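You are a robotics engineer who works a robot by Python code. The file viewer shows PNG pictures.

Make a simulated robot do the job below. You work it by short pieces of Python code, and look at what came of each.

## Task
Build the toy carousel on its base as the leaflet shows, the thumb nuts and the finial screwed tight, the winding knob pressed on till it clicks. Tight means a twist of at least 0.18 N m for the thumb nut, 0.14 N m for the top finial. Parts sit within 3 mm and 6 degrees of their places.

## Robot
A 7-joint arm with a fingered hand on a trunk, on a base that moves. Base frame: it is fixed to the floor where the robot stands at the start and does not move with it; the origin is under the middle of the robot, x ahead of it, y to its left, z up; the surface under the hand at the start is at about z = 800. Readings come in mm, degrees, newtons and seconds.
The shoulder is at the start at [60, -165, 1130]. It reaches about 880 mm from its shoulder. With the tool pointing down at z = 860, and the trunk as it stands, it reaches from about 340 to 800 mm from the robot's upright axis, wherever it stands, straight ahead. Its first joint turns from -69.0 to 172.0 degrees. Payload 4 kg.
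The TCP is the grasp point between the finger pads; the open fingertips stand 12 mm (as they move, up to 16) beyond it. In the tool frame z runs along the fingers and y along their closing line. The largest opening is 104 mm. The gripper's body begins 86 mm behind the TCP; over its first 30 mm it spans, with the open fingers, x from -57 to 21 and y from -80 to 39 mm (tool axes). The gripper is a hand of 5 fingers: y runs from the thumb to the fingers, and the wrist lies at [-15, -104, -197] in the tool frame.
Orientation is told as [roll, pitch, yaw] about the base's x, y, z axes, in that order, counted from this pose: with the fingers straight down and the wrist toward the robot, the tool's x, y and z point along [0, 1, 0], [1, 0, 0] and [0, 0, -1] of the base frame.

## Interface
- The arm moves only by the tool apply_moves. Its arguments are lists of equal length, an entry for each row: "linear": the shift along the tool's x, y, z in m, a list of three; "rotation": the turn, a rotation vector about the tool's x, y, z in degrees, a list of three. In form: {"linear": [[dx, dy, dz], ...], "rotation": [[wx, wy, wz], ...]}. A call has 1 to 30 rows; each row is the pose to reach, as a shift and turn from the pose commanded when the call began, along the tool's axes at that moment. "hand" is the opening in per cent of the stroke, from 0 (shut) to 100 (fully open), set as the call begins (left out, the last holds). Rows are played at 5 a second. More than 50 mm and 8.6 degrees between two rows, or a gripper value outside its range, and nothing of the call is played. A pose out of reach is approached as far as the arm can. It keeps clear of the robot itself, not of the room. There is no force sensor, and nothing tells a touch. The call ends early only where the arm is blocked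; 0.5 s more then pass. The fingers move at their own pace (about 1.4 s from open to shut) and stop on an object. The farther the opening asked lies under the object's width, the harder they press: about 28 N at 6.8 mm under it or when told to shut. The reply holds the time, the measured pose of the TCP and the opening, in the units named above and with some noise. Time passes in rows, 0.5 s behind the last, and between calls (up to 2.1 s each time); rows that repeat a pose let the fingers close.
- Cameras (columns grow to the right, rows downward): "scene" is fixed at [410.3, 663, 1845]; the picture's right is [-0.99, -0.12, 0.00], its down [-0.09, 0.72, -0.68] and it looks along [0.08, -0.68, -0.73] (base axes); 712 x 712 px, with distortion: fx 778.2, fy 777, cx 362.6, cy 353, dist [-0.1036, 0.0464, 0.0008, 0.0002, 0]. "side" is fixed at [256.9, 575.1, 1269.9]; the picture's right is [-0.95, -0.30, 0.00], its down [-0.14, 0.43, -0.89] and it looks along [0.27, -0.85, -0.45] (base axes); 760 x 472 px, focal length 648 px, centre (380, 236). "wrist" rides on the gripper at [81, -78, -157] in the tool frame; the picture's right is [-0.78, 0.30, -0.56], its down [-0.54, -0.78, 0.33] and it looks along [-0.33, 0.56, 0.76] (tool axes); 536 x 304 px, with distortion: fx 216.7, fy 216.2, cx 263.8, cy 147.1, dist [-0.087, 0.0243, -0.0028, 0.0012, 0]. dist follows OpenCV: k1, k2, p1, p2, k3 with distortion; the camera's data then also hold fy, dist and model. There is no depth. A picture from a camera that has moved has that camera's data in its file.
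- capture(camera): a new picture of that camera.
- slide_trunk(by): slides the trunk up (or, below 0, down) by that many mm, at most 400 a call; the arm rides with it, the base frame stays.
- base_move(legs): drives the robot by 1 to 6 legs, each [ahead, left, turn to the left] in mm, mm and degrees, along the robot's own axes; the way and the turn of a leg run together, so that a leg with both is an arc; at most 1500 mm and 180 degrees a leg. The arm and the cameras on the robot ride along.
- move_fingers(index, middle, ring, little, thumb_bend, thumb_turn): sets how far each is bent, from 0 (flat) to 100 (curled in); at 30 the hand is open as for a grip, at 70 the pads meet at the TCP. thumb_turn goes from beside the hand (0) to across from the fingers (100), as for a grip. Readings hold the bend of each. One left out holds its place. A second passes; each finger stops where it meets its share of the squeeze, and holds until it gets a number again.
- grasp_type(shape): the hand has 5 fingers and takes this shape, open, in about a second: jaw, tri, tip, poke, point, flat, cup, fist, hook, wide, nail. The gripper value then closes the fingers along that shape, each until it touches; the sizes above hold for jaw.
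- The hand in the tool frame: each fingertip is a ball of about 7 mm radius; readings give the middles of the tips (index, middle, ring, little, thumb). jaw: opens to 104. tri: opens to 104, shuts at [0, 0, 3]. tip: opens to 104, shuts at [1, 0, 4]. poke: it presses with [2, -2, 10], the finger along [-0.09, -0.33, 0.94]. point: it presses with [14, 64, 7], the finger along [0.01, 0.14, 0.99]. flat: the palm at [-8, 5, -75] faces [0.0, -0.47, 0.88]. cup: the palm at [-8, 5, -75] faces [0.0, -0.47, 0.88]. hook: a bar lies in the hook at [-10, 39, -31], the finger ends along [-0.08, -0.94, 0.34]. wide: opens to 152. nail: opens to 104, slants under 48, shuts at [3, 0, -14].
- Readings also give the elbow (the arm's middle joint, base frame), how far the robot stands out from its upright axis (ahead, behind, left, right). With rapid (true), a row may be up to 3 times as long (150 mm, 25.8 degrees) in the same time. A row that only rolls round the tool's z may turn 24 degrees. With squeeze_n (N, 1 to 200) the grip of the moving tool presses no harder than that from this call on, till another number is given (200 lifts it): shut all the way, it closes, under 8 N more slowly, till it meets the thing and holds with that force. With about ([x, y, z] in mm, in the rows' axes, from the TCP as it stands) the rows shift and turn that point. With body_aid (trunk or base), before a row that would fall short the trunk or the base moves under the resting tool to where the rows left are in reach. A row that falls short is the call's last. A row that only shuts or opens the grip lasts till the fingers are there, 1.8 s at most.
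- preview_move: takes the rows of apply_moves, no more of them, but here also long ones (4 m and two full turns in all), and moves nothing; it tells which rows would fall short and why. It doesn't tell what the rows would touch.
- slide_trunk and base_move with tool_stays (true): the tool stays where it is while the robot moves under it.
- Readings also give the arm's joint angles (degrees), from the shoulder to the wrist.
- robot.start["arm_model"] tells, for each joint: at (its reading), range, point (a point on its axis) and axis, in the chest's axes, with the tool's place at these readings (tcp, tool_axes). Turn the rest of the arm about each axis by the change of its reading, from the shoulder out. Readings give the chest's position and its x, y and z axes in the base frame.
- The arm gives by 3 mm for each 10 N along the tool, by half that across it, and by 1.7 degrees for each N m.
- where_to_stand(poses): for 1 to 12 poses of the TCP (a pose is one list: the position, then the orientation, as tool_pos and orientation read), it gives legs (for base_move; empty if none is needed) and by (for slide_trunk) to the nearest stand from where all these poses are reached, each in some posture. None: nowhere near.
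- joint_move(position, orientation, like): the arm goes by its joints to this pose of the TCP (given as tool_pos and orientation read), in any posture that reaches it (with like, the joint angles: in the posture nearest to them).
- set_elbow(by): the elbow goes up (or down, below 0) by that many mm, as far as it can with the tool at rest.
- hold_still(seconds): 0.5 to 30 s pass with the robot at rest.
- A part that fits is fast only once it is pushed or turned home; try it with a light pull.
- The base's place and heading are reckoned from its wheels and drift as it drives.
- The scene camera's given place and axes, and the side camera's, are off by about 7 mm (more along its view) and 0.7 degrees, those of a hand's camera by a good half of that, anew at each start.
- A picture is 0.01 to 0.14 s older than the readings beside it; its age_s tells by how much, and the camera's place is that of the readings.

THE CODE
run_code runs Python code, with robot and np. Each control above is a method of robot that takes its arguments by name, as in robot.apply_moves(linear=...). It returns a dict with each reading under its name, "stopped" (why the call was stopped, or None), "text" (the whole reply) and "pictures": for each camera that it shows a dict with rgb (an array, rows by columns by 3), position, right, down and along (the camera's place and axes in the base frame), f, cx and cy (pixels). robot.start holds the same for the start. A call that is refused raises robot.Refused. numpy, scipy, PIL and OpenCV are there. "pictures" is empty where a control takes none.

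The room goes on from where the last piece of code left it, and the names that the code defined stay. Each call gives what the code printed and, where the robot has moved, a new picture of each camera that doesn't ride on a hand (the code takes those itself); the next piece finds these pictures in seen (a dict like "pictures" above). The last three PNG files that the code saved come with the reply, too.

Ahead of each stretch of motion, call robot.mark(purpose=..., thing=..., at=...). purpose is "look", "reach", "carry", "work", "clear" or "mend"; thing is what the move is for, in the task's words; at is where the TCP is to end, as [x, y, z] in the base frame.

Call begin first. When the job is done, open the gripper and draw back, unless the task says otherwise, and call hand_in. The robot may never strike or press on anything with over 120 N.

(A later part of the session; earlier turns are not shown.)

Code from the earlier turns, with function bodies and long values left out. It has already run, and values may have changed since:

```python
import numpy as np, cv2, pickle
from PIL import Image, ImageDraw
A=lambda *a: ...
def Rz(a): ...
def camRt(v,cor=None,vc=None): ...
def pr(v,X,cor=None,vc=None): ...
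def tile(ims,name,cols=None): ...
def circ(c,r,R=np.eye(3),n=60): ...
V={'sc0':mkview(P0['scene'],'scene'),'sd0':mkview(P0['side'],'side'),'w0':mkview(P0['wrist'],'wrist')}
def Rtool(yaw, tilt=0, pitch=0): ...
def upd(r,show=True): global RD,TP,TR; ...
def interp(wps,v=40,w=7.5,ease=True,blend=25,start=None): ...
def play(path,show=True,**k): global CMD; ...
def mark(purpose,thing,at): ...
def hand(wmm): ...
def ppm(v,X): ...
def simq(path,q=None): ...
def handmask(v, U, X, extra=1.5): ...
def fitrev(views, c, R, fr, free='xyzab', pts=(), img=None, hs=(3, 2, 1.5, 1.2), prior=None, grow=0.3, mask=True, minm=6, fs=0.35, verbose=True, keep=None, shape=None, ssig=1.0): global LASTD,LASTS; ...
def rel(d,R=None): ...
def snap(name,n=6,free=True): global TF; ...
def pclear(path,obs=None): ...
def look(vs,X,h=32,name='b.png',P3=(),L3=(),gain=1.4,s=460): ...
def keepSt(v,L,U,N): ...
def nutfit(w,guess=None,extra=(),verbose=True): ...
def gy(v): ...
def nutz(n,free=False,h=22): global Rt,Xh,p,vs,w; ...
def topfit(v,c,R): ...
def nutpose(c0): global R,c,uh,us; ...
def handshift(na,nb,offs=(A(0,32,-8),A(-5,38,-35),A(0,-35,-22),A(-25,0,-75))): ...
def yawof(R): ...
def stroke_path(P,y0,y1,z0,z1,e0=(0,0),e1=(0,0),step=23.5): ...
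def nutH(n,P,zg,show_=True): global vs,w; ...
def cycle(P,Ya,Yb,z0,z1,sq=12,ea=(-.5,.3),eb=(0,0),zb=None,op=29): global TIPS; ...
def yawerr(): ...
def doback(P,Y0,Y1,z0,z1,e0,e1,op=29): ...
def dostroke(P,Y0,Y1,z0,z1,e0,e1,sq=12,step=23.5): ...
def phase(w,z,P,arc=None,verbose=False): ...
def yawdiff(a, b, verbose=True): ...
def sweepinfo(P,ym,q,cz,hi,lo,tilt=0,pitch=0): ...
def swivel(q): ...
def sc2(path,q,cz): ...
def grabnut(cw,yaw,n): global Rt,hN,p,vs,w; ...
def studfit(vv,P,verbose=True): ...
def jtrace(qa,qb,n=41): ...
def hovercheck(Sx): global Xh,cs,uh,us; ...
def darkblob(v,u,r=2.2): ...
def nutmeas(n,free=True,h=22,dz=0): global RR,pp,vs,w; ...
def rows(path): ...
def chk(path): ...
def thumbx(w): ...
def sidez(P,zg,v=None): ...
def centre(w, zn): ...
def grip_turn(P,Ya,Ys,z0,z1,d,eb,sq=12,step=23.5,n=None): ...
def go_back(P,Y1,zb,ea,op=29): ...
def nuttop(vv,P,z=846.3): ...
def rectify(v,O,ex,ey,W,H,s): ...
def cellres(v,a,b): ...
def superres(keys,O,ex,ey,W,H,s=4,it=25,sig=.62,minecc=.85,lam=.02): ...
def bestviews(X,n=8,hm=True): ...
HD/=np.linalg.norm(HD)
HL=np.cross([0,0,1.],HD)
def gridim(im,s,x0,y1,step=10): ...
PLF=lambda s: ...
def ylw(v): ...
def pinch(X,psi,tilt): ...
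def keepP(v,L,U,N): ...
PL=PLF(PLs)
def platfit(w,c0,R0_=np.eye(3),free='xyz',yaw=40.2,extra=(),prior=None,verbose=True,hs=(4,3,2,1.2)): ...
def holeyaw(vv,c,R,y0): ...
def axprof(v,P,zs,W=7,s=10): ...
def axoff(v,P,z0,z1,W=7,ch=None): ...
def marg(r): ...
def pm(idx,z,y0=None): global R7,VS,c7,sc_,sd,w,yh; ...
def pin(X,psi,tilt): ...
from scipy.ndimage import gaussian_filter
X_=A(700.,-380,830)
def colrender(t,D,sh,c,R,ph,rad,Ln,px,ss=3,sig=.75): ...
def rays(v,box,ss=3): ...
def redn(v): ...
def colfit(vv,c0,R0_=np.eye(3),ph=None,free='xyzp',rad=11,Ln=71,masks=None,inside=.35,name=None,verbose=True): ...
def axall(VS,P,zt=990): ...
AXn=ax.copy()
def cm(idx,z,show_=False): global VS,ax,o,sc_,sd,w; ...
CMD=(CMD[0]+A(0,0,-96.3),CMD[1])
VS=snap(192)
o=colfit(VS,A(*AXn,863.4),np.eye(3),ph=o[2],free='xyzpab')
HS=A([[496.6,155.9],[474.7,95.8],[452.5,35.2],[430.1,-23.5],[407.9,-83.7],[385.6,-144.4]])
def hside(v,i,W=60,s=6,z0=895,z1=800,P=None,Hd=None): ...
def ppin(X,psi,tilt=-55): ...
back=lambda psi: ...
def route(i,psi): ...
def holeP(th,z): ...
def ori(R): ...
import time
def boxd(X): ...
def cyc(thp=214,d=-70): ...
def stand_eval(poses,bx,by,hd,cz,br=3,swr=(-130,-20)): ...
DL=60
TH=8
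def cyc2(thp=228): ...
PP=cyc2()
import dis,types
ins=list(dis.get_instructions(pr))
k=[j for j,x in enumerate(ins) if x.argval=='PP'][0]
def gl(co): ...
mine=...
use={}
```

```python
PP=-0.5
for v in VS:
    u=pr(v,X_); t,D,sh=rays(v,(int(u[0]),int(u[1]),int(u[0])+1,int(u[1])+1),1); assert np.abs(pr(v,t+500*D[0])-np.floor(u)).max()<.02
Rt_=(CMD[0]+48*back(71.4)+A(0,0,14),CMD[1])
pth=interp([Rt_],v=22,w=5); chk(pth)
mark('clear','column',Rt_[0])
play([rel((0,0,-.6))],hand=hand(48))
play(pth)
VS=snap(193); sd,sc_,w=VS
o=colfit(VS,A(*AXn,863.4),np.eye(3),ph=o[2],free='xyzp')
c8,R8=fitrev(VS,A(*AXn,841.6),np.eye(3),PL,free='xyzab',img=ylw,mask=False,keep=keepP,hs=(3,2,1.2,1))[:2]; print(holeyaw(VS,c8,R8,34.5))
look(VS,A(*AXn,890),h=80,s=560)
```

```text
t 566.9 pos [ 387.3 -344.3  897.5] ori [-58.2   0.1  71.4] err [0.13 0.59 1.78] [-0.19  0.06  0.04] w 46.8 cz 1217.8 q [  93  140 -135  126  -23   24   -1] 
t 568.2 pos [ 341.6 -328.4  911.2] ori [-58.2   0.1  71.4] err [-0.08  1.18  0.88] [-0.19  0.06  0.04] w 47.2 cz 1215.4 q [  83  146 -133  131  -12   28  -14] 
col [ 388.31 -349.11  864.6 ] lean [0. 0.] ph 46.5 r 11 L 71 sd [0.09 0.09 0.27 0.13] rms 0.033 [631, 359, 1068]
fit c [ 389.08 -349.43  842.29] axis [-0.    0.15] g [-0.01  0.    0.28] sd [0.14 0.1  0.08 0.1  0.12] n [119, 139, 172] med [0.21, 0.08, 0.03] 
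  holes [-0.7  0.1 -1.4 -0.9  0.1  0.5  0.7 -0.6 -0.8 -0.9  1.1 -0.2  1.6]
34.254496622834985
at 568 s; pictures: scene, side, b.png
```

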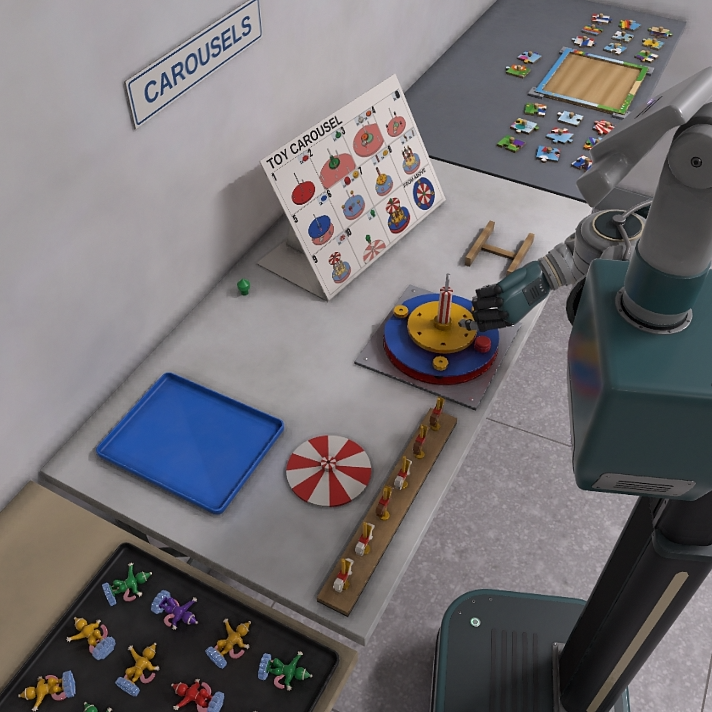

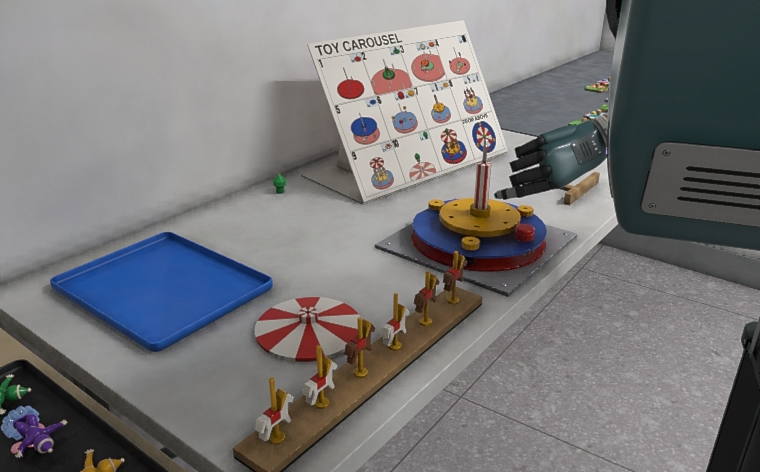

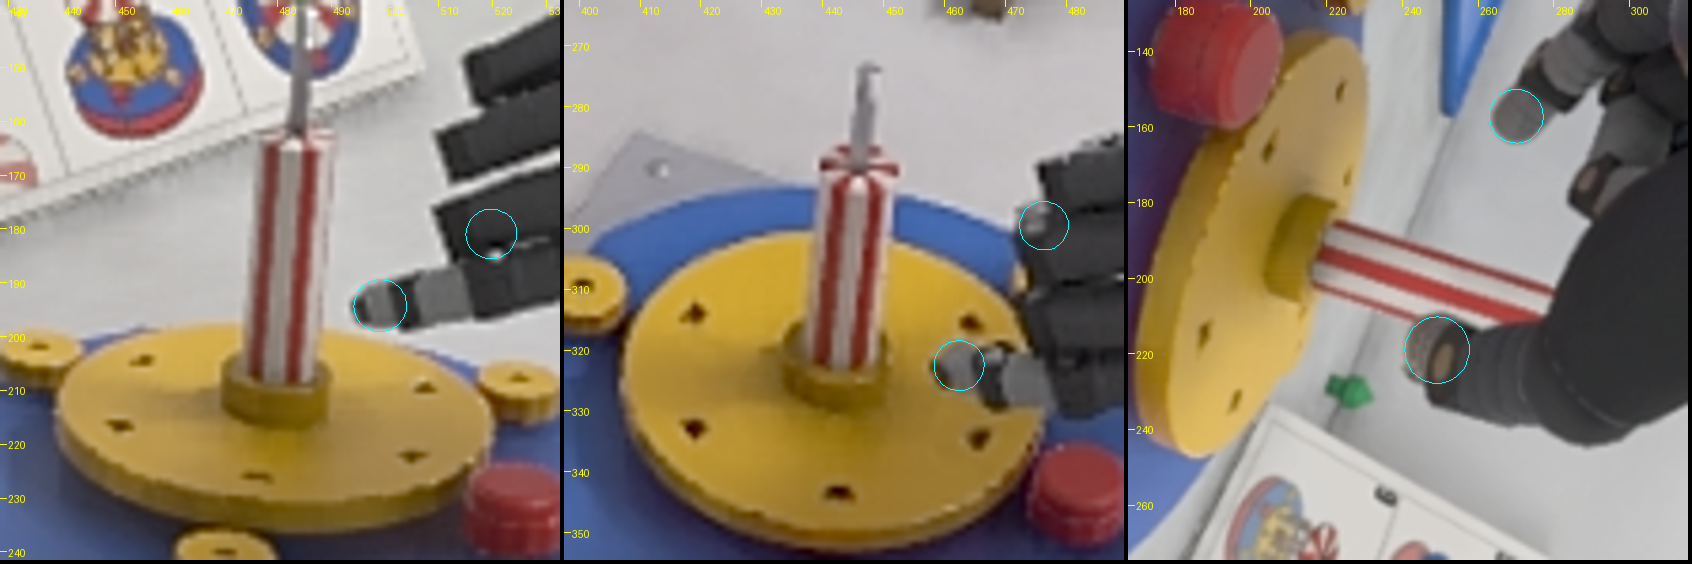

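```python
PSI0=-110.3+DL
def Gp(i,z=881): return ppin(A(*HS[i],z),PSI0,TH)
mark('reach','horse',Gp(2)[0])
b0=A(RD['robot x, y, heading']); 
r=robot.base_move(legs=[[-130,0,0]]); print(r['stopped'],b0,r['robot x, y, heading'])
b1=A(r['robot x, y, heading']); Qb=Rz(b1[2]-b0[2])
CMD=(A(b1[0],b1[1],0)+Qb@(CMD[0]-A(b0[0],b0[1],0)),Qb@CMD[1]); upd(r)
r=robot.slide_trunk(by=180); CMD=(CMD[0]+A(0,0,180),CMD[1]); upd(r)
VS=snap(194); sd,sc_,w=VS
print(RD['robot x, y, heading'],RD['trunk travel left (down, up)'],w['T'][0]-CMD[0])
c9,R9=fitrev([w],c8,np.eye(3),PL,free='xyz',img=ylw,mask=False,keep=keepP,hs=(4,3,2,1.2,1))[:2]
look(VS,TP,h=60,s=560)
```

```text
None [128.3  40.3   0.1] [-4.3, 39.5, -0.1]
t 570.0 pos [ 210.6 -328.2  910.6] ori [-58.2   0.1  71.3] err [2.82 2.92 0.28] [-0.19  0.06  0.14] w 47.2 cz 1215.6 q [  83  146 -133  131  -12   28  -14] 
t 572.6 pos [ 209.9 -328.  1089.5] ori [-58.2   0.1  71.3] err [ 2.12  3.12 -0.82] [-0.19  0.06  0.14] w 47.2 cz 1393.0 q [  83  146 -133  131  -12   28  -14] 
[-4.6, 39.4, -0.1] [-891.0, 19.0] [ 1.28  1.3  -0.01]
fit c [ 386.93 -350.5   843.16] axis [0. 0.] g [0.05] sd [3.23 0.19 2.33] n [121] med [0.06]
at 573 s; pictures: scene, side, b.png
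```

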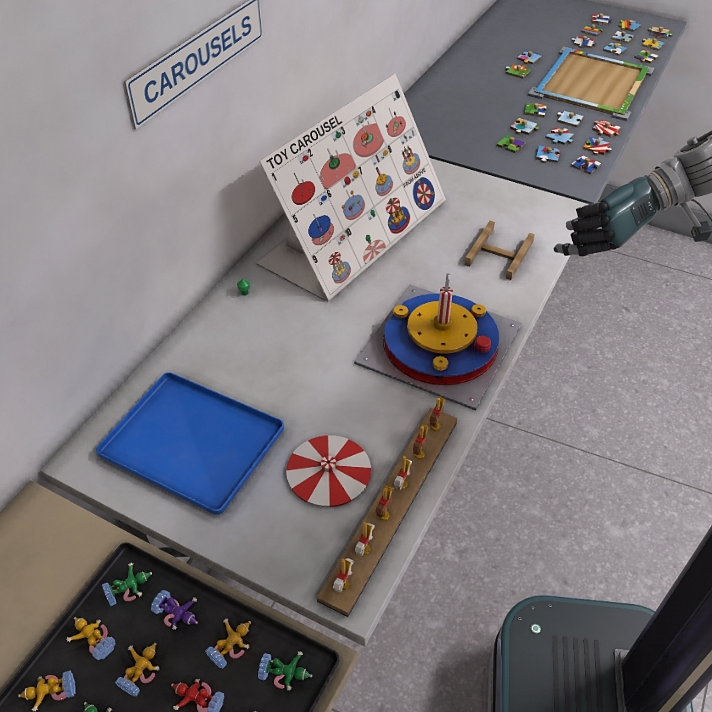

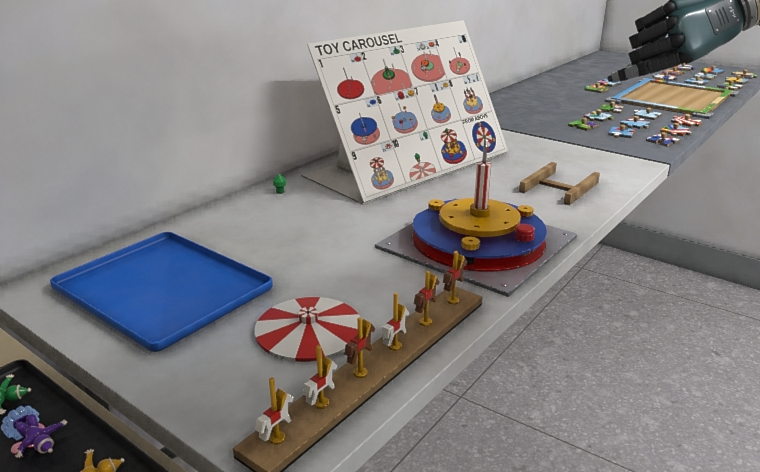

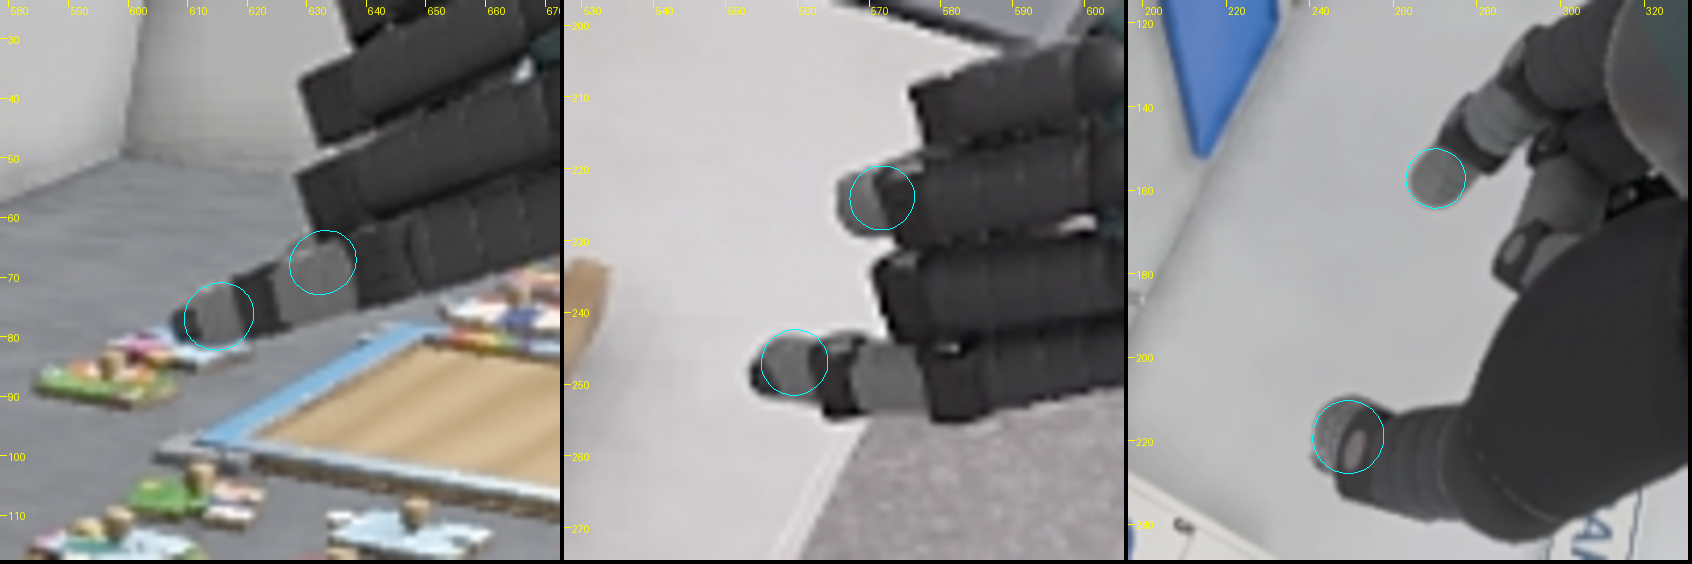

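```python
CMD=(CMD[0]+A(2.4,2.0,-.8),Rz(.17)@CMD[1])
Hv=Gp(2,912)
for midp in (ppin(A(340,-190,1020),15,-25),ppin(A(370,-200,1010),25,-20)):
    pth=interp([midp,(Hv[0]+A(0,-8,40),Hv[1]),Hv],v=32,w=8); r=robot.preview_move(**rows(pth)); print(len(pth),r['text'][:200])
    rr=simq(pth); print(marg(rr),np.round(rr[-1][2]),swivel(rr[-1][0]),pclear(pth))
print(np.round(A([x[0] for x in rr[::3]])).astype(int))
```

```text
20 would fall short: row 4, 5, 6, 7, 8, 9, 10, 11, 12, 13, 14, 15, 16, 17, 18, 19, 20 (row 4: joint 3, 4 at its end (1 is at the shoulder); short by 12.0 mm and 4.0 degrees; another posture of the arm re
(array([ 78,   2,   0,   2, 109,   8,  70]), np.float64(28.17), array([  18,   11,  -55,   98,  -17, -101,  102])) [ 168. -173. 1076.] -27 {'leaf': 405, 'axle': 150, 'horse': 13}
20 every row is in reach
fingertips at the last pose, as now bent (base frame): [[474.0, 10.0, 911.0], [440.0, 27.0, 961.0], [425.0, 18.0, 967.0], [415.0, 11.0, 972.0], [433.0, 59.0, 912.0]]
(array([ 73,   4,   1,   1, 136,  14,  28]), np.float64(0.04), array([  57,   18, -104,   98,   26,  -98,  144])) [ 328. -215. 1213.] -81 {'leaf': 381, 'axle': 131, 'horse': 13}
[[  84  143 -134  133  -11   22  -11]
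 [  97  127 -146  142   -8  -18    9]
 [  93   83 -144  140   -8  -53   62]
 [  85   59 -133  134    5  -71   91]
 [  74   43 -121  127   16  -87  113]
 [  66   30 -109  115   24  -97  131]
 [  59   20 -103  100   27  -99  144]]
at 573 s; pictures: scene, side
```

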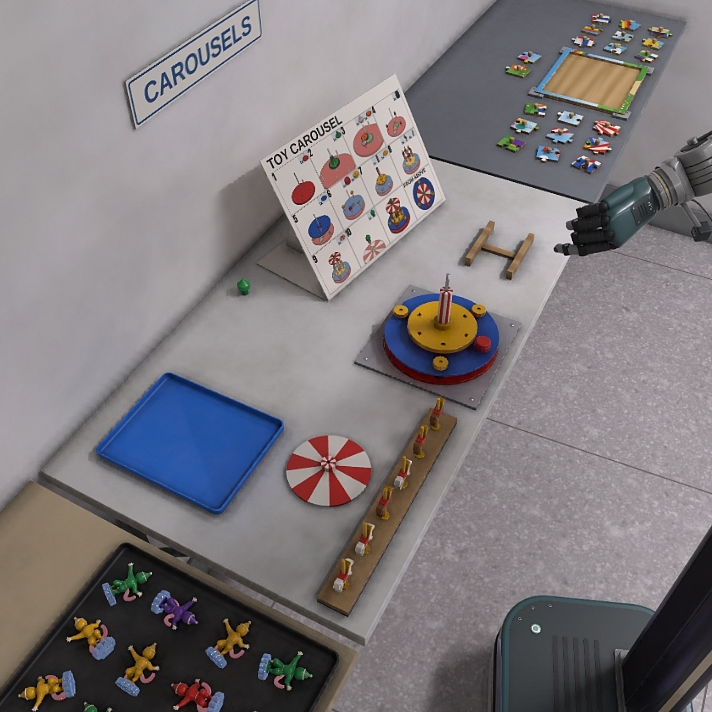

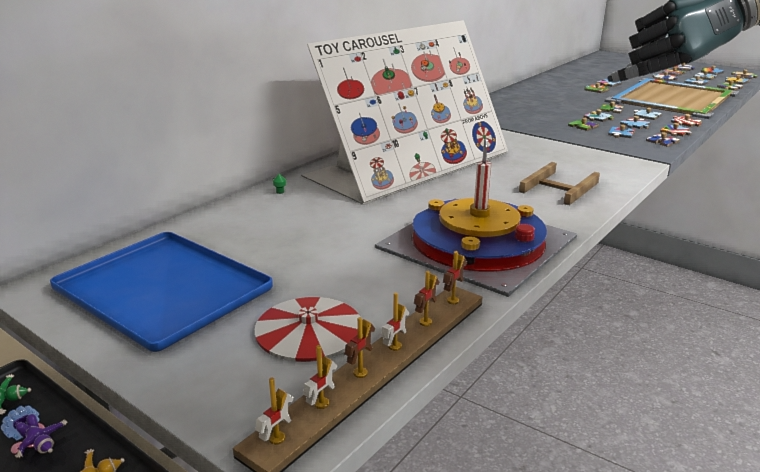

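```python
Hv=Gp(5,910); best=[]
for mp in ((330,-270,1020),(350,-260,1010),(320,-250,990),(350,-240,990)):
  for ps_,tl_ in ((45,-30),(35,-35),(25,-20),(50,-15),(30,-45)):
    pth=interp([ppin(A(*mp),ps_,tl_),(Hv[0]+A(0,-6,35),Hv[1]),Hv],v=32,w=8); rr=simq(pth); mg=marg(rr); pc=pclear(pth[:-2])
    best.append((int(min(mg[0][[0,2,3,4,5,6]])),mp,ps_,tl_,float(mg[1]),pc['axle'],len(pth),mg[0].tolist()))
best.sort(reverse=True)
for b in best[:6]: print(b)
```

```text
(9, (350, -240, 990), 50, -15, 0.02, 100, 21, [87, 5, 14, 9, 141, 25, 29])
(9, (350, -260, 1010), 50, -15, 0.04, 92, 21, [88, 5, 14, 9, 129, 24, 37])
(9, (330, -270, 1020), 50, -15, 0.04, 99, 21, [88, 5, 15, 9, 131, 24, 36])
(9, (320, -250, 990), 50, -15, 0.03, 111, 21, [87, 5, 10, 9, 144, 26, 24])
(2, (350, -260, 1010), 45, -30, 0.05, 94, 21, [73, 4, 2, 7, 147, 26, 23])
(2, (350, -260, 1010), 35, -35, 0.04, 95, 20, [75, 4, 2, 5, 124, 25, 25])
at 573 s; pictures: none, as the robot has not moved
```

```python
pth=interp([ppin(A(335,-255,1005),50,-15),(Hv[0]+A(0,-6,35),Hv[1]),Hv],v=32,w=8); chk(pth); print(pclear(pth[:-2]))
mark('reach','horse',Gp(5)[0])
play(pth,hand=hand(28)); print(RD['elbow'])
VS=snap(195); sd,sc_,w=VS
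L3=[]
for i in (3,4,5): L3+=[circ(A(*HS[i],887.2),3),circ(A(*HS[i],818),8)]
look(VS,A(*HS[5],865),h=70,s=600,L3=L3)
Image.fromarray(w['rgb']).resize((1608,912),Image.LANCZOS).save('c.png')
```

```text
{'leaf': 352, 'axle': 103, 'horse': 49}
t 577.9 pos [ 386.8 -146.4  913.4] ori [  7.8   0.1 -50.4] err [ 1.66 -0.97 -0.19] [-0.05  0.22 -0.1 ] w 28.8 cz 1393.9 q [  54   50 -108  119   13  -90  143] 
[241.1, -373.8, 1250.7]
at 578 s; pictures: scene, side, b.png, c.png
```

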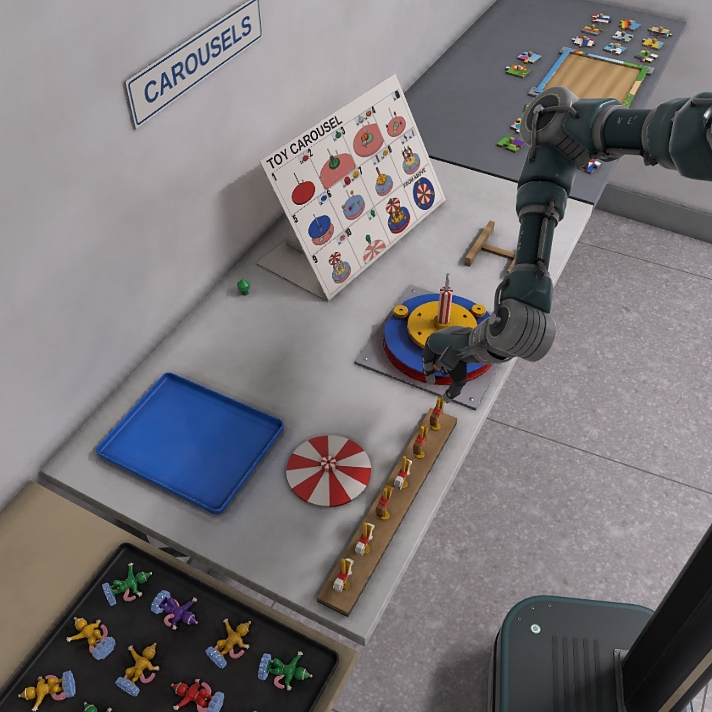

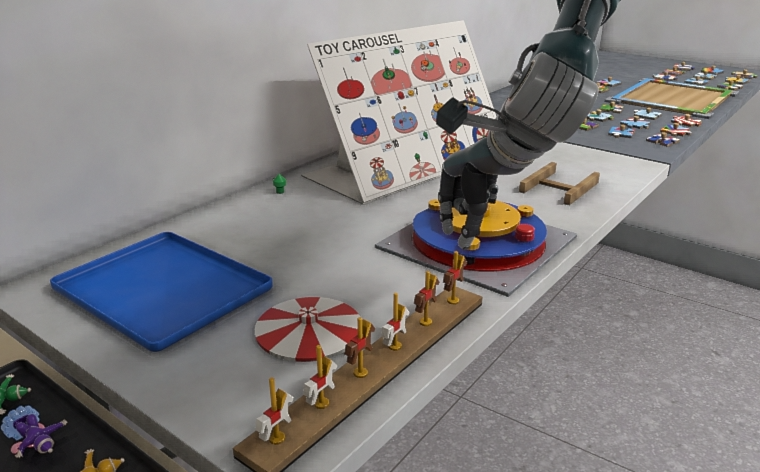

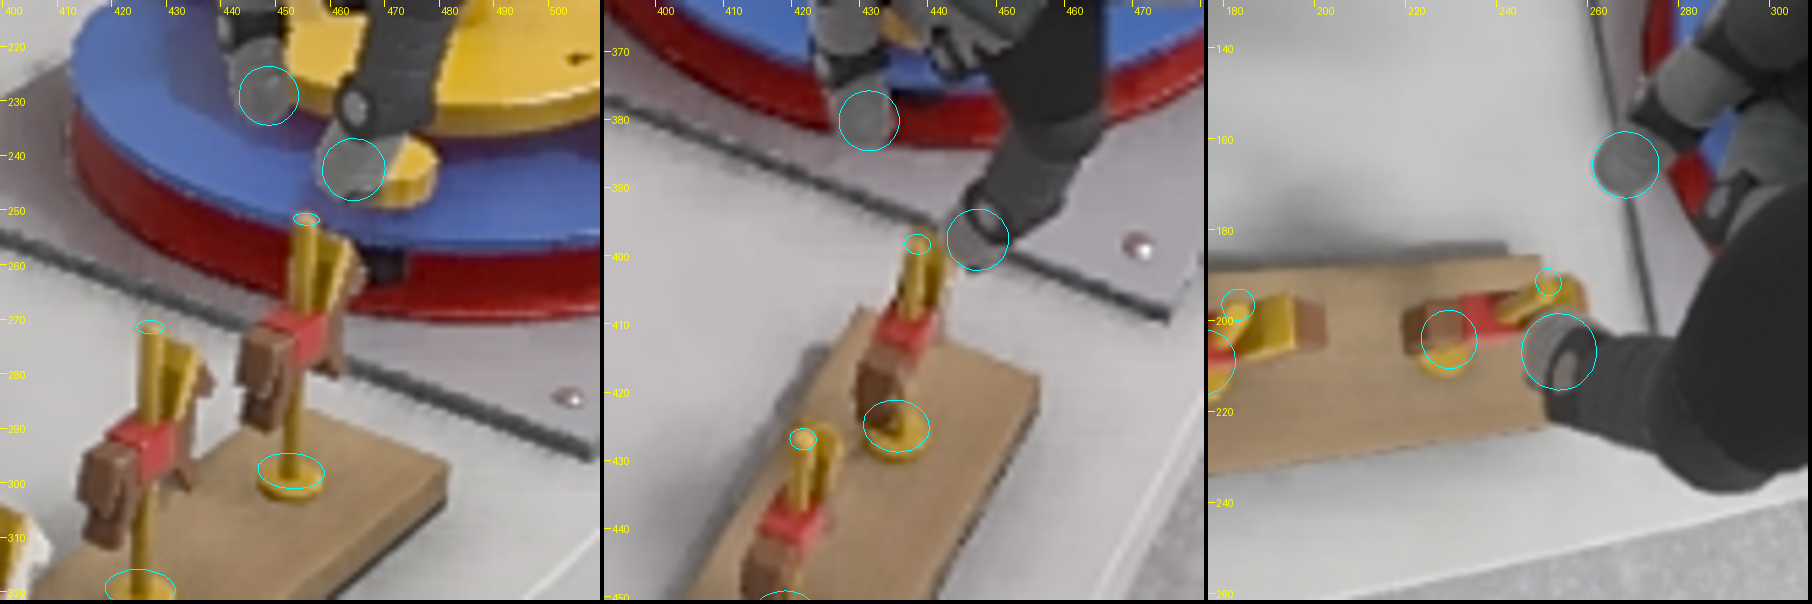

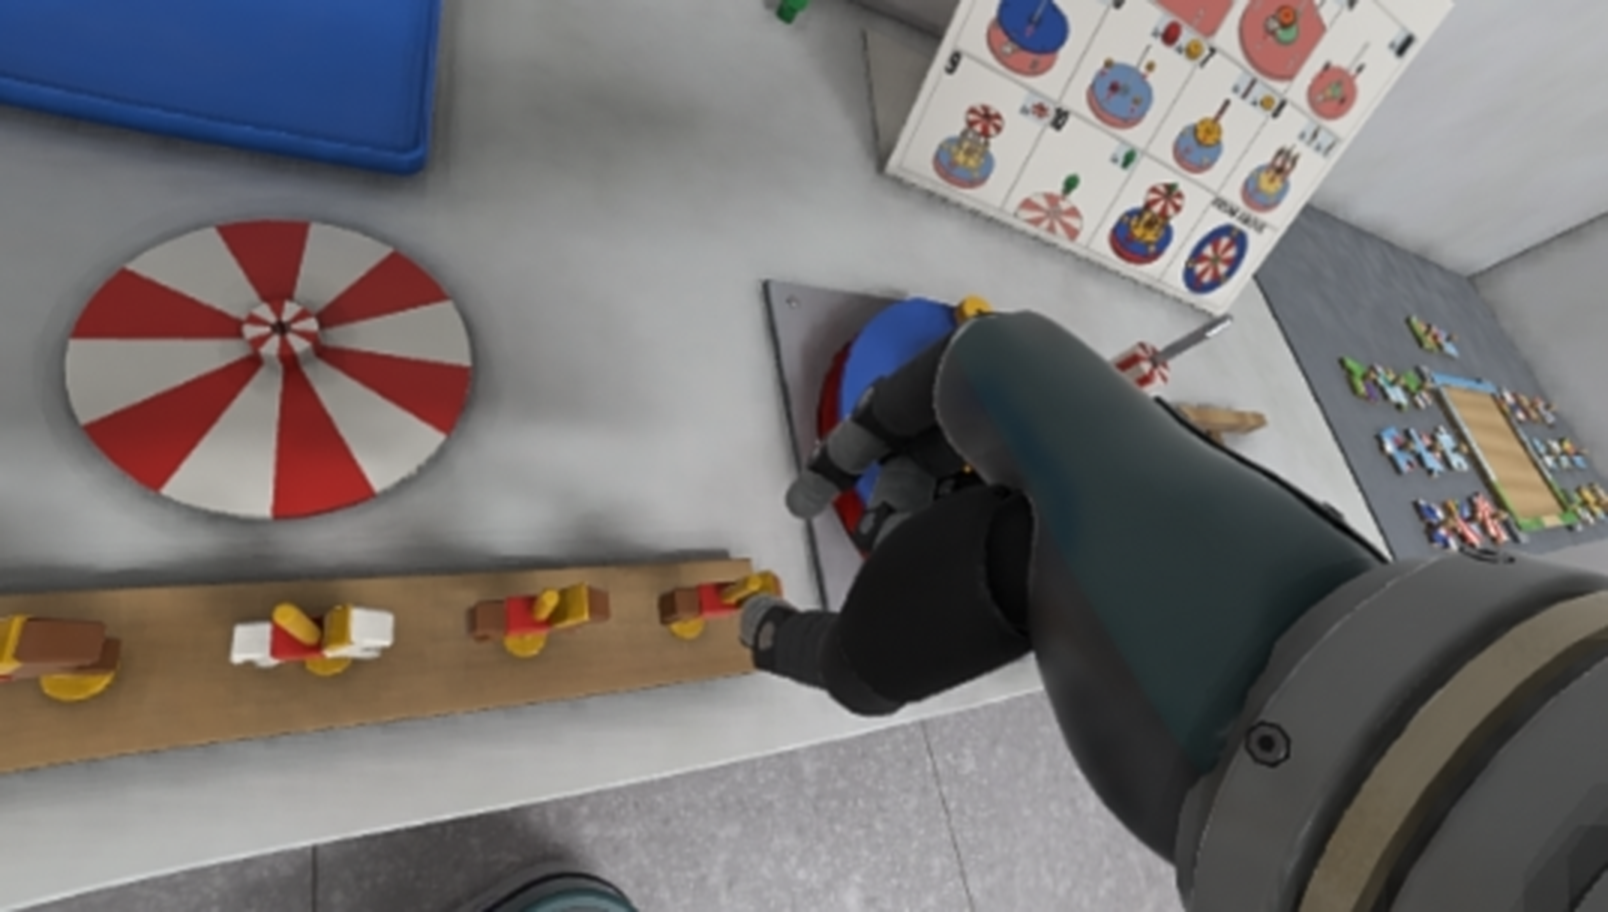

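```python
def hside(v,i,lat,W=56,s=8,z0=892,z1=808,P=None,Hd=None,gain=1.6):
    P=A(*HS[i],0) if P is None else A(P[0],P[1],0); Hd=HD if Hd is None else Hd; Hl=A(-Hd[1],Hd[0],0)
    im,ok=rectify(v,P+Hl*lat-Hd*W/2+A(0,0,z0),Hd,A(0,0,-1),W,z0-z1,s); return gridim(np.clip(im*gain,0,255).astype(np.uint8),s,-W/2,z0)
cand=[]
for k,v in V.items():
    if not k.startswith('w'): continue
    t=camRt(v)[1]
    for i in range(6):
        X=A(*HS[i],850); d=t-X; n=np.linalg.norm(d); u=pr(v,X); Rc_=camRt(v)[0]
        if (Rc_.T@(X-t))[2]>30 and 15<u[0]<520 and 15<u[1]<290 and not handmask(v,u[None],X[None])[0]: cand.append((round(ppm(v,X)*abs(d@HL)/n,2),k,i,round(float(d@HL/n),2)))
cand.sort(reverse=True); print(cand[:14])
tile([hside(V[k],i,5*np.sign(s_)) for _,k,i,s_ in cand[:8]],'a.png',4)
```

```text
[(np.float64(0.67), 'w164', 5, -0.42), (np.float64(0.67), 'w162', 5, -0.42), (np.float64(0.64), 'w33', 5, -0.5), (np.float64(0.63), 'w163', 5, -0.41), (np.float64(0.54), 'w161', 5, -0.38), (np.float64(0.53), 'w32', 5, -0.46), (np.float64(0.53), 'w149', 5, -0.43), (np.float64(0.51), 'w148', 5, -0.42), (np.float64(0.51), 'w147', 5, -0.43), (np.float64(0.48), 'w159', 5, -0.31), (np.float64(0.46), 'w159', 4, -0.26), (np.float64(0.44), 'w26', 5, -0.53), (np.float64(0.43), 'w31', 5, -0.41), (np.float64(0.43), 'w154', 5, -0.36)]
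at 578 s; pictures: a.png
```

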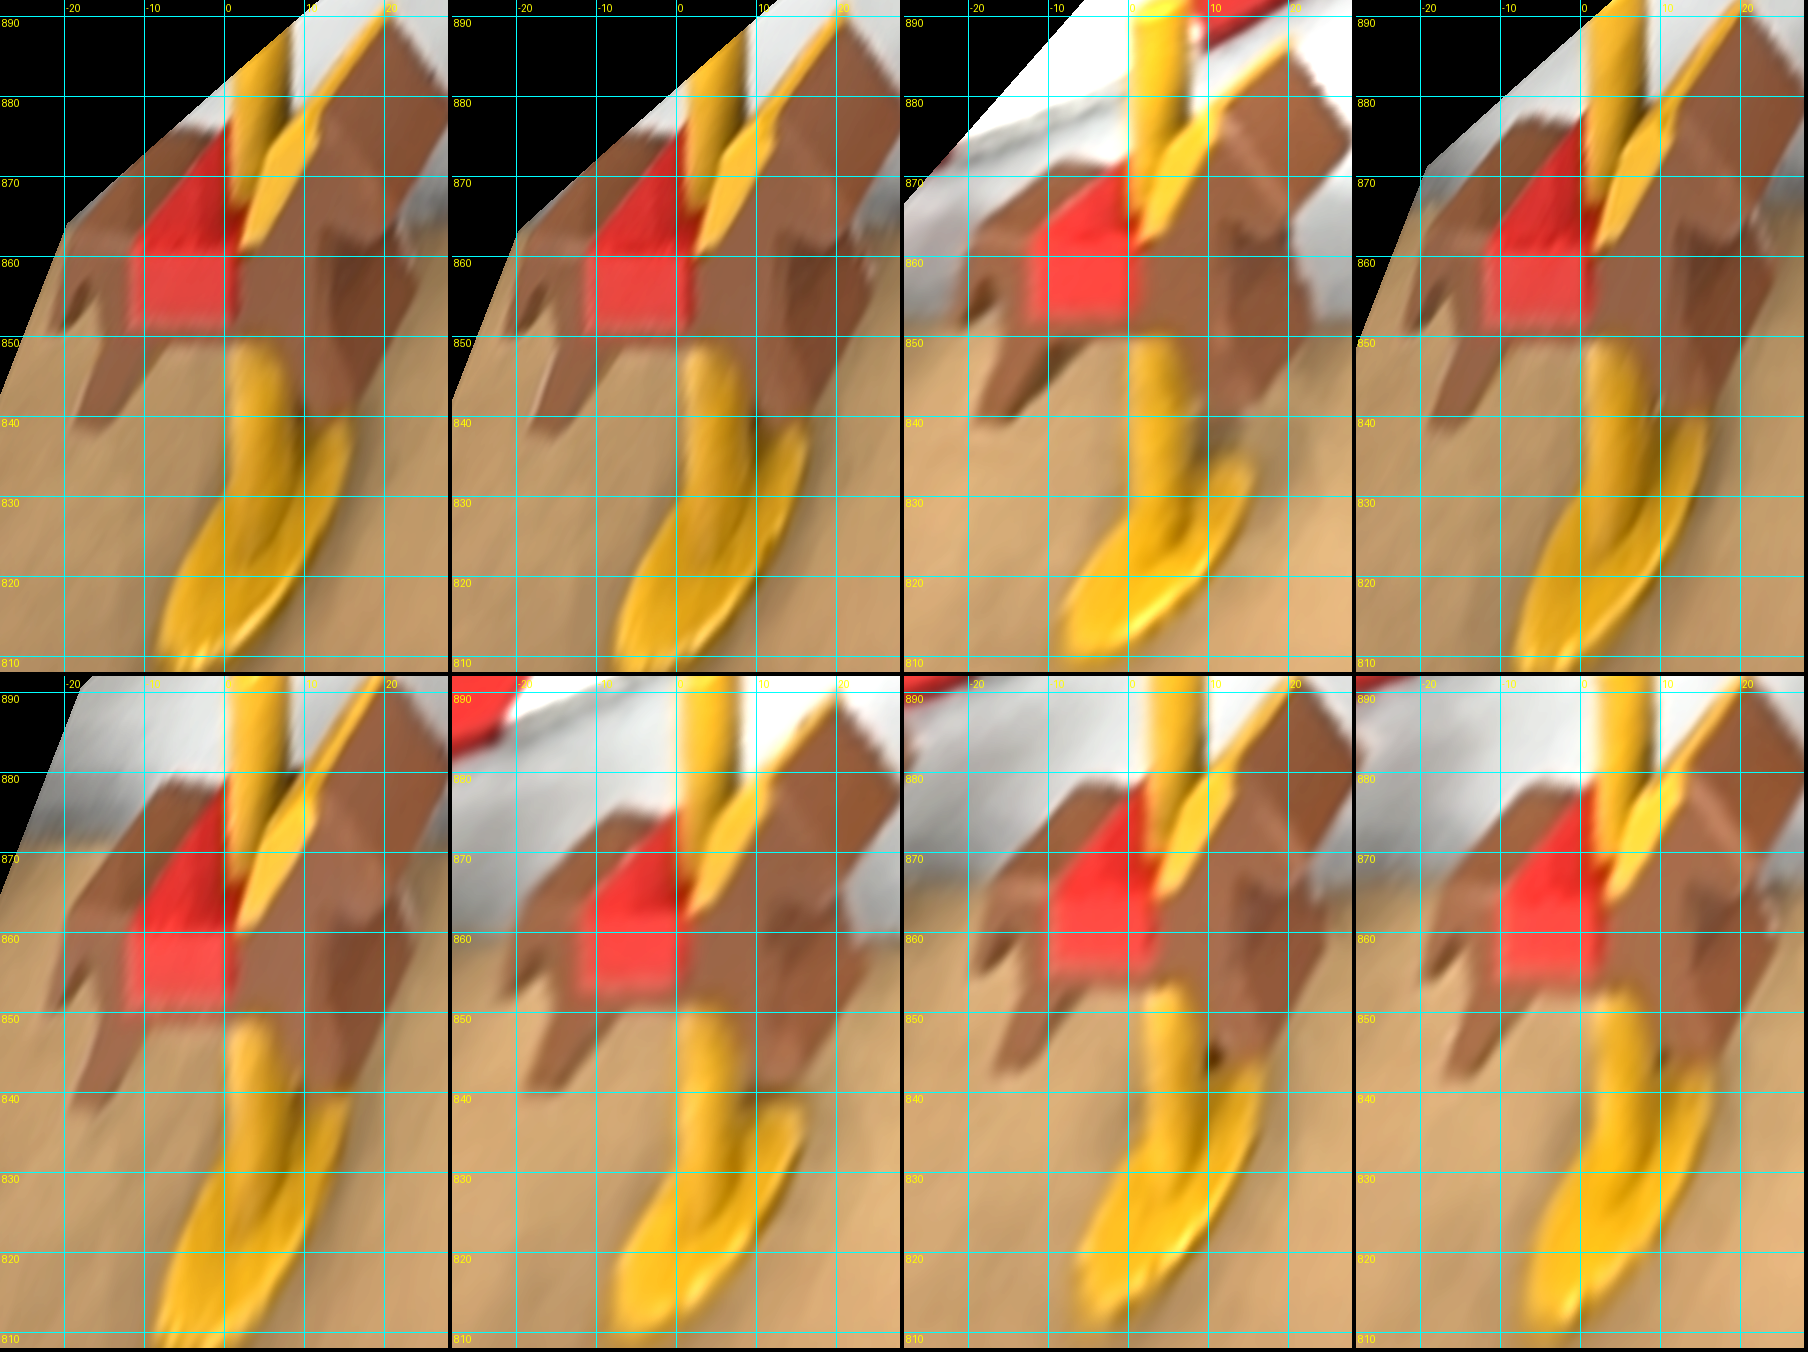

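```python
ZR=813.5   # flange underside in the rack
BODY=np.array([(-21.5,850),(-19.5,862),(-12,860.5),(2.5,860.5),(11.5,877),(20.5,867),(17.5,862),(12.5,863.5),(12.5,852),(15,842),(11,840),(6,850),(-7,850),(-15,838),(-19,838.5),(-15,850),(-16,857),(-18.5,850)],float)-[0,ZR]
MANE=np.array([(1.5,860.5),(5,871.5),(10,877.7),(11.7,874.5),(4.5,861)],float)-[0,ZR]
SADD=np.array([(-12,851),(-12,861.5),(1.5,861.5),(1.5,851)],float)-[0,ZR]
HS0=dict(body=BODY,mane=MANE,sadd=SADD,hw=np.array([5,5.4,5.6]),pole=np.array([3,887.2-ZR,8,2.]),dzw=np.array([-11.3]),peg=None)
def extr(P2,hw,part,dz=0):
    P2=np.asarray(P2); a=np.sum(P2[:,0]*np.roll(P2[:,1],-1)-np.roll(P2[:,0],-1)*P2[:,1]); sg=np.sign(a)
    Lf=np.c_[P2[:,0],np.full(len(P2),hw),P2[:,1]+dz]; Rg=Lf*[1,-1,1]; F=[(Lf,A(0,1.,0),part),(Rg,A(0,-1.,0),part)]
    for i in range(len(P2)):
        j=(i+1)%len(P2); e=P2[j]-P2[i]; n=sg*A(e[1],0,-e[0]); F.append((np.array([Lf[i],Lf[j],Rg[j],Rg[i]]),n/np.linalg.norm(n),part))
    return F
def prism(P2,z0,z1,part,sub=1):
    P2=np.asarray(P2); B=np.c_[P2,np.full(len(P2),z0)]; T_=np.c_[P2,np.full(len(P2),z1)]; F=[(T_,A(0,0,1.),part),(B,A(0,0,-1.),part)]
    for i in range(len(P2)):
        j=(i+1)%len(P2); e=P2[j]-P2[i]; n=A(e[1],-e[0],0); F.append((np.array([B[i],B[j],T_[j],T_[i]]),n/np.linalg.norm(n),part))
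    return F
def ngon(r,n): a=np.arange(n)*2*np.pi/n; return np.c_[np.cos(a),np.sin(a)]*r*(1+(np.pi/n)**2/3)
def hmesh(S,white=False):
    dz=S['dzw'][0] if white else 0; r,top,rf,tf=S['pole']; zb=S['sadd'][:,1].mean()+dz
    F=extr(S['body'],S['hw'][0],0,dz)+extr(S['mane'],S['hw'][1],1,dz)+extr(S['sadd'],S['hw'][2],2,dz)
    F+=prism(ngon(r,10),tf,zb,3)[2:]+prism(ngon(r,10),zb,top,4)+prism(ngon(rf,14),0,tf,5)
    if S['peg'] is not None:
        a,b,y0_,y1_,Lp=S['peg']; F+=prism([(-a,y0_),(a,y0_),(b,y1_),(-b,y1_)],-Lp,0,6)
    return F
class ROI:
    def __init__(s,v,box,ss=6):
        s.v=v; s.box=box; s.ss=ss; s.t,D,s.sh=rays(v,box,ss); s.D=D.reshape(*s.sh,3).astype(np.float32); s.H,s.W=box[3]-box[1],box[2]-box[0]
        s.im=cv2.cvtColor(v['rgb'][box[1]:box[3],box[0]:box[2]].astype(np.float32)/255,cv2.COLOR_RGB2YCrCb)*255
    def label(s,F,c,R):
        lab=np.full(s.sh,-1,np.int16); zb=np.full(s.sh,1e9,np.float32); X=np.vstack([f[0] for f in F])@R.T+c
        U=(pr(s.v,X)-s.box[:2]+.5)*s.ss-.5; k=0
        for i,(P_,n,_) in enumerate(F):
            u=U[k:k+len(P_)]; x0=X[k]; k+=len(P_); nw=R@n; dd=(x0-s.t)@nw
            if dd>=0: continue
            a=np.maximum(np.floor(u.min(0)).astype(int)-1,0); b=np.minimum(np.ceil(u.max(0)).astype(int)+2,s.sh[::-1])
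            if (b<=a).any(): continue
            m=np.zeros((b[1]-a[1],b[0]-a[0]),np.uint8); cv2.fillPoly(m,[np.round((u-a)*16).astype(np.int32)],1,8,4)
            sl=(slice(a[1],b[1]),slice(a[0],b[0])); z=dd/np.minimum(s.D[sl]@nw.astype(np.float32),-1e-4); dist=np.linalg.norm(X[k-len(P_):k]-s.t,axis=1); z=np.clip(z,dist.min()-2,dist.max()+.1)
            ok=(m>0)&(z<zb[sl]); zb[sl][ok]=z[ok]; lab[sl][ok]=i
        return lab
    def cover(s,lab,n):
        if not hasattr(s,'pi'): yy,xx=np.mgrid[:s.sh[0],:s.sh[1]]; s.pi=(yy//s.ss*s.W+xx//s.ss).ravel()
        return np.bincount(s.pi*(n+1)+lab.ravel()+1,minlength=s.H*s.W*(n+1)).reshape(s.H,s.W,n+1).astype(np.float32)/s.ss**2
PSF={'side':(.55,.4,.8),'scene':(.55,.2,.8),'wrist':(.55,.1,.8)}
def blurc(a,cam,ch):
    s1,k,s2=PSF[cam]; g=lambda x,s_:gaussian_filter(x,(s_,s_)+(0,)*(x.ndim-2),mode='nearest')
    if ch: return g(a,s2)
    b=g(a,s1); return b+k*(b-g(b,1.2))
def mkroi(v,F,c,R,mg=5,ss=6):
    U=pr(v,np.vstack([f[0] for f in F])@R.T+c); H_,W_=v['rgb'].shape[:2]
    return ROI(v,np.array([max(int(U[:,0].min())-mg,0),max(int(U[:,1].min())-mg,0),min(int(U[:,0].max())+mg+1,W_),min(int(U[:,1].max())+mg+1,H_)]),ss)
def prep(ro,F,c,R,occ=None,grow=2):
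    cov=ro.cover(ro.label(F,c,R),len(F)); fg=(cov[...,0]<.97).astype(np.uint8); k=cv2.getStructuringElement(cv2.MORPH_ELLIPSE,(2*grow+1,)*2); hole_=cv2.dilate(fg,k)
    bad=np.zeros_like(fg) if occ is None else occ(ro).astype(np.uint8)
    ro.bg=np.stack([cv2.inpaint(np.ascontiguousarray(ro.im[...,j]),hole_|bad,3,cv2.INPAINT_NS) for j in range(3)],-1); ro.M=(hole_>0)&(bad==0); ro.wt=np.ones((int(ro.M.sum()),3)); return cov
CW=A(1,1.6,1.6)
def solvecol(ro,F,cov,lam=.25):
    part=np.array([f[2] for f in F]); use=np.where(cov[...,1:].sum((0,1))>1e-3)[0]; ps=np.unique(part[use]); col=np.zeros((len(F),3)); ro.B=[]; res=[]
    E=(part[use][:,None]==ps[None]).astype(float); Pm=np.eye(len(use))-E@np.linalg.pinv(E); Bs=[blurc(cov[...,1:][...,use],ro.v['cam'],j)[ro.M] for j in (0,1)]
    for j in range(3):
        B=Bs[min(j,1)]; y=(ro.im[...,j]-blurc(cov[...,0]*ro.bg[...,j],ro.v['cam'],j))[ro.M]; W_=ro.wt[:,j]; l=lam*(1 if j==0 else 4)
        N=(B.T*W_)@B+l*Pm+1e-4*np.eye(len(use)); x=np.linalg.solve(N,B.T@(W_*y)); res.append(y-B@x); ro.B.append((B,N))
        pm_=np.linalg.pinv(E)@x
        for p_,m_ in zip(ps,pm_): col[part==p_,j]=m_
        col[use,j]=x
    ro.col=col; return np.stack(res,1)
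def synth(ro,F,c,R,full=False):
    lab=ro.label(F,c,R); T_=np.vstack([np.zeros((1,4)),np.c_[ro.col,np.ones(len(F))]]).astype(np.float32)
    im=cv2.resize(T_[lab+1],(ro.W,ro.H),interpolation=cv2.INTER_AREA); im=im[...,:3]+(1-im[...,3:])*ro.bg
    out=np.stack([blurc(im[...,j],ro.v['cam'],j) for j in range(3)],-1); return out if full else out[ro.M]
def abs_fit(items,x0,steps,prior,its=6,reprep=(0,2),sig=5.,verbose=False,grow=2):
    # items: (roi, fn(x)->(F,c,R), idx of params, occ)
    x=np.array(x0,float); n=len(x); mu=x.copy() if len(prior)==n and np.ndim(prior)==1 else prior[0]; sdp=np.asarray(prior if np.ndim(prior)==1 else prior[1],float)
    for it in range(its):
        Hs=np.diag(1/sdp**2); g=(mu-x)/sdp**2; rm=[]
        for ro,fn,idx,occ in items:
            F,c,R=fn(x); cov=prep(ro,F,c,R,occ,grow) if it in reprep else ro.cover(ro.label(F,c,R),len(F))
            for _ in range(2):
                r=solvecol(ro,F,cov); e=np.linalg.norm(r*CW,axis=1)/1.5; s_=max(np.median(e)*1.3,sig*.6); ro.wt=np.repeat((1/(1+(e/(1.6*s_))**2))[:,None],3,1)
            rm.append(s_); J=[]
            for k in idx:
                d=np.zeros(n); d[k]=steps[k]; J.append((synth(ro,*fn(x+d))-synth(ro,*fn(x-d)))/(2*steps[k]))
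            J=np.stack(J,-1); ro.Hs=np.zeros((len(idx),)*2)
            for j in range(3):
                B,N=ro.B[j]; W_=ro.wt[:,j]; Jj=J[:,j]; BJ=(B.T*W_)@Jj; sc=(CW[j]/s_)**2/6
                Hj=((Jj.T*W_)@Jj-BJ.T@np.linalg.solve(N,BJ))*sc; Hs[np.ix_(idx,idx)]+=Hj; ro.Hs+=Hj; g[idx]+=Jj.T@(W_*r[:,j])*sc
        dx=np.linalg.solve(Hs,g); x+=dx*min(1.3,6/np.abs(dx/steps).max()) if it<its-2 else dx
        if verbose: print(it,np.round(rm,1),round(np.abs(dx/steps).max(),2))
    return x,np.sqrt(np.diag(np.linalg.inv(Hs))),rm
def absshow(items,x,name='a.png',hgt=420,cols=None):
    out=[]
    for ro,fn,idx,occ in items:
        F,c,R=fn(x); solvecol(ro,F,ro.cover(ro.label(F,c,R),len(F))); s_=synth(ro,F,c,R,True); f=lambda a:np.clip(cv2.cvtColor((a/255).astype(np.float32),cv2.COLOR_YCrCb2RGB)*255*1.3,0,255)
        d=np.clip(128+2*(f(ro.im)-f(s_))*ro.M[...,None]-60*(~ro.M[...,None]),0,255); I=np.hstack([f(ro.im),f(s_),d]).astype(np.uint8); k=min(hgt/I.shape[0],620/I.shape[1])
        out.append(Image.fromarray(I).resize((int(I.shape[1]*k),int(I.shape[0]*k)),Image.BICUBIC))
    tile(out,name,cols or 3)
RH=Rz(-110.3)
its_=[]; keys=[('w164',5),('w159',5),('w159b',5),('w33',5),('w195',4),('w195',3),('sd194',0),('sd194',5),('sc194',0)]
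WH=[1,1,0,1,0,0]
x0=np.zeros(3*len(keys)); F0=hmesh(HS0)
for n_,(k,i) in enumerate(keys):
    F=hmesh(HS0,WH[i]); c0=A(*HS[i],ZR); its_.append((mkroi(V[k],F,c0,RH,6,4 if k in('w164','w159','w159b') else 6),(lambda x,F=F,c0=c0,n_=n_:(F,c0+x[3*n_:3*n_+3],RH)),[3*n_,3*n_+1,3*n_+2],None))
t0=time.time(); x,sd_,rm=abs_fit(its_,x0,np.full(len(x0),.35),np.full(len(x0),1.5),its=6,reprep=(0,2,4),grow=3); print(time.time()-t0,np.round(x.reshape(-1,3),1),np.round(rm,1)); absshow(its_,x); XO=x.copy()
```

```text
11.70852017402649 [[ 0.5  0.5 -0.9]
 [ 0.5 -0.2 -0.9]
 [-0.3  0.1 -0.2]
 [ 1.8  2.  -1.4]
 [-1.4  0.1 -0.3]
 [-1.5  0.3 -1. ]
 [ 0.2 -0.8  0. ]
 [-0.4  0.3  0.8]
 [ 0.3 -1.  -0.8]] [4.7 5.3 5.4 5.5 4.7 6.7 5.1 5.5 5.7]
at 578 s; pictures: a.png
```

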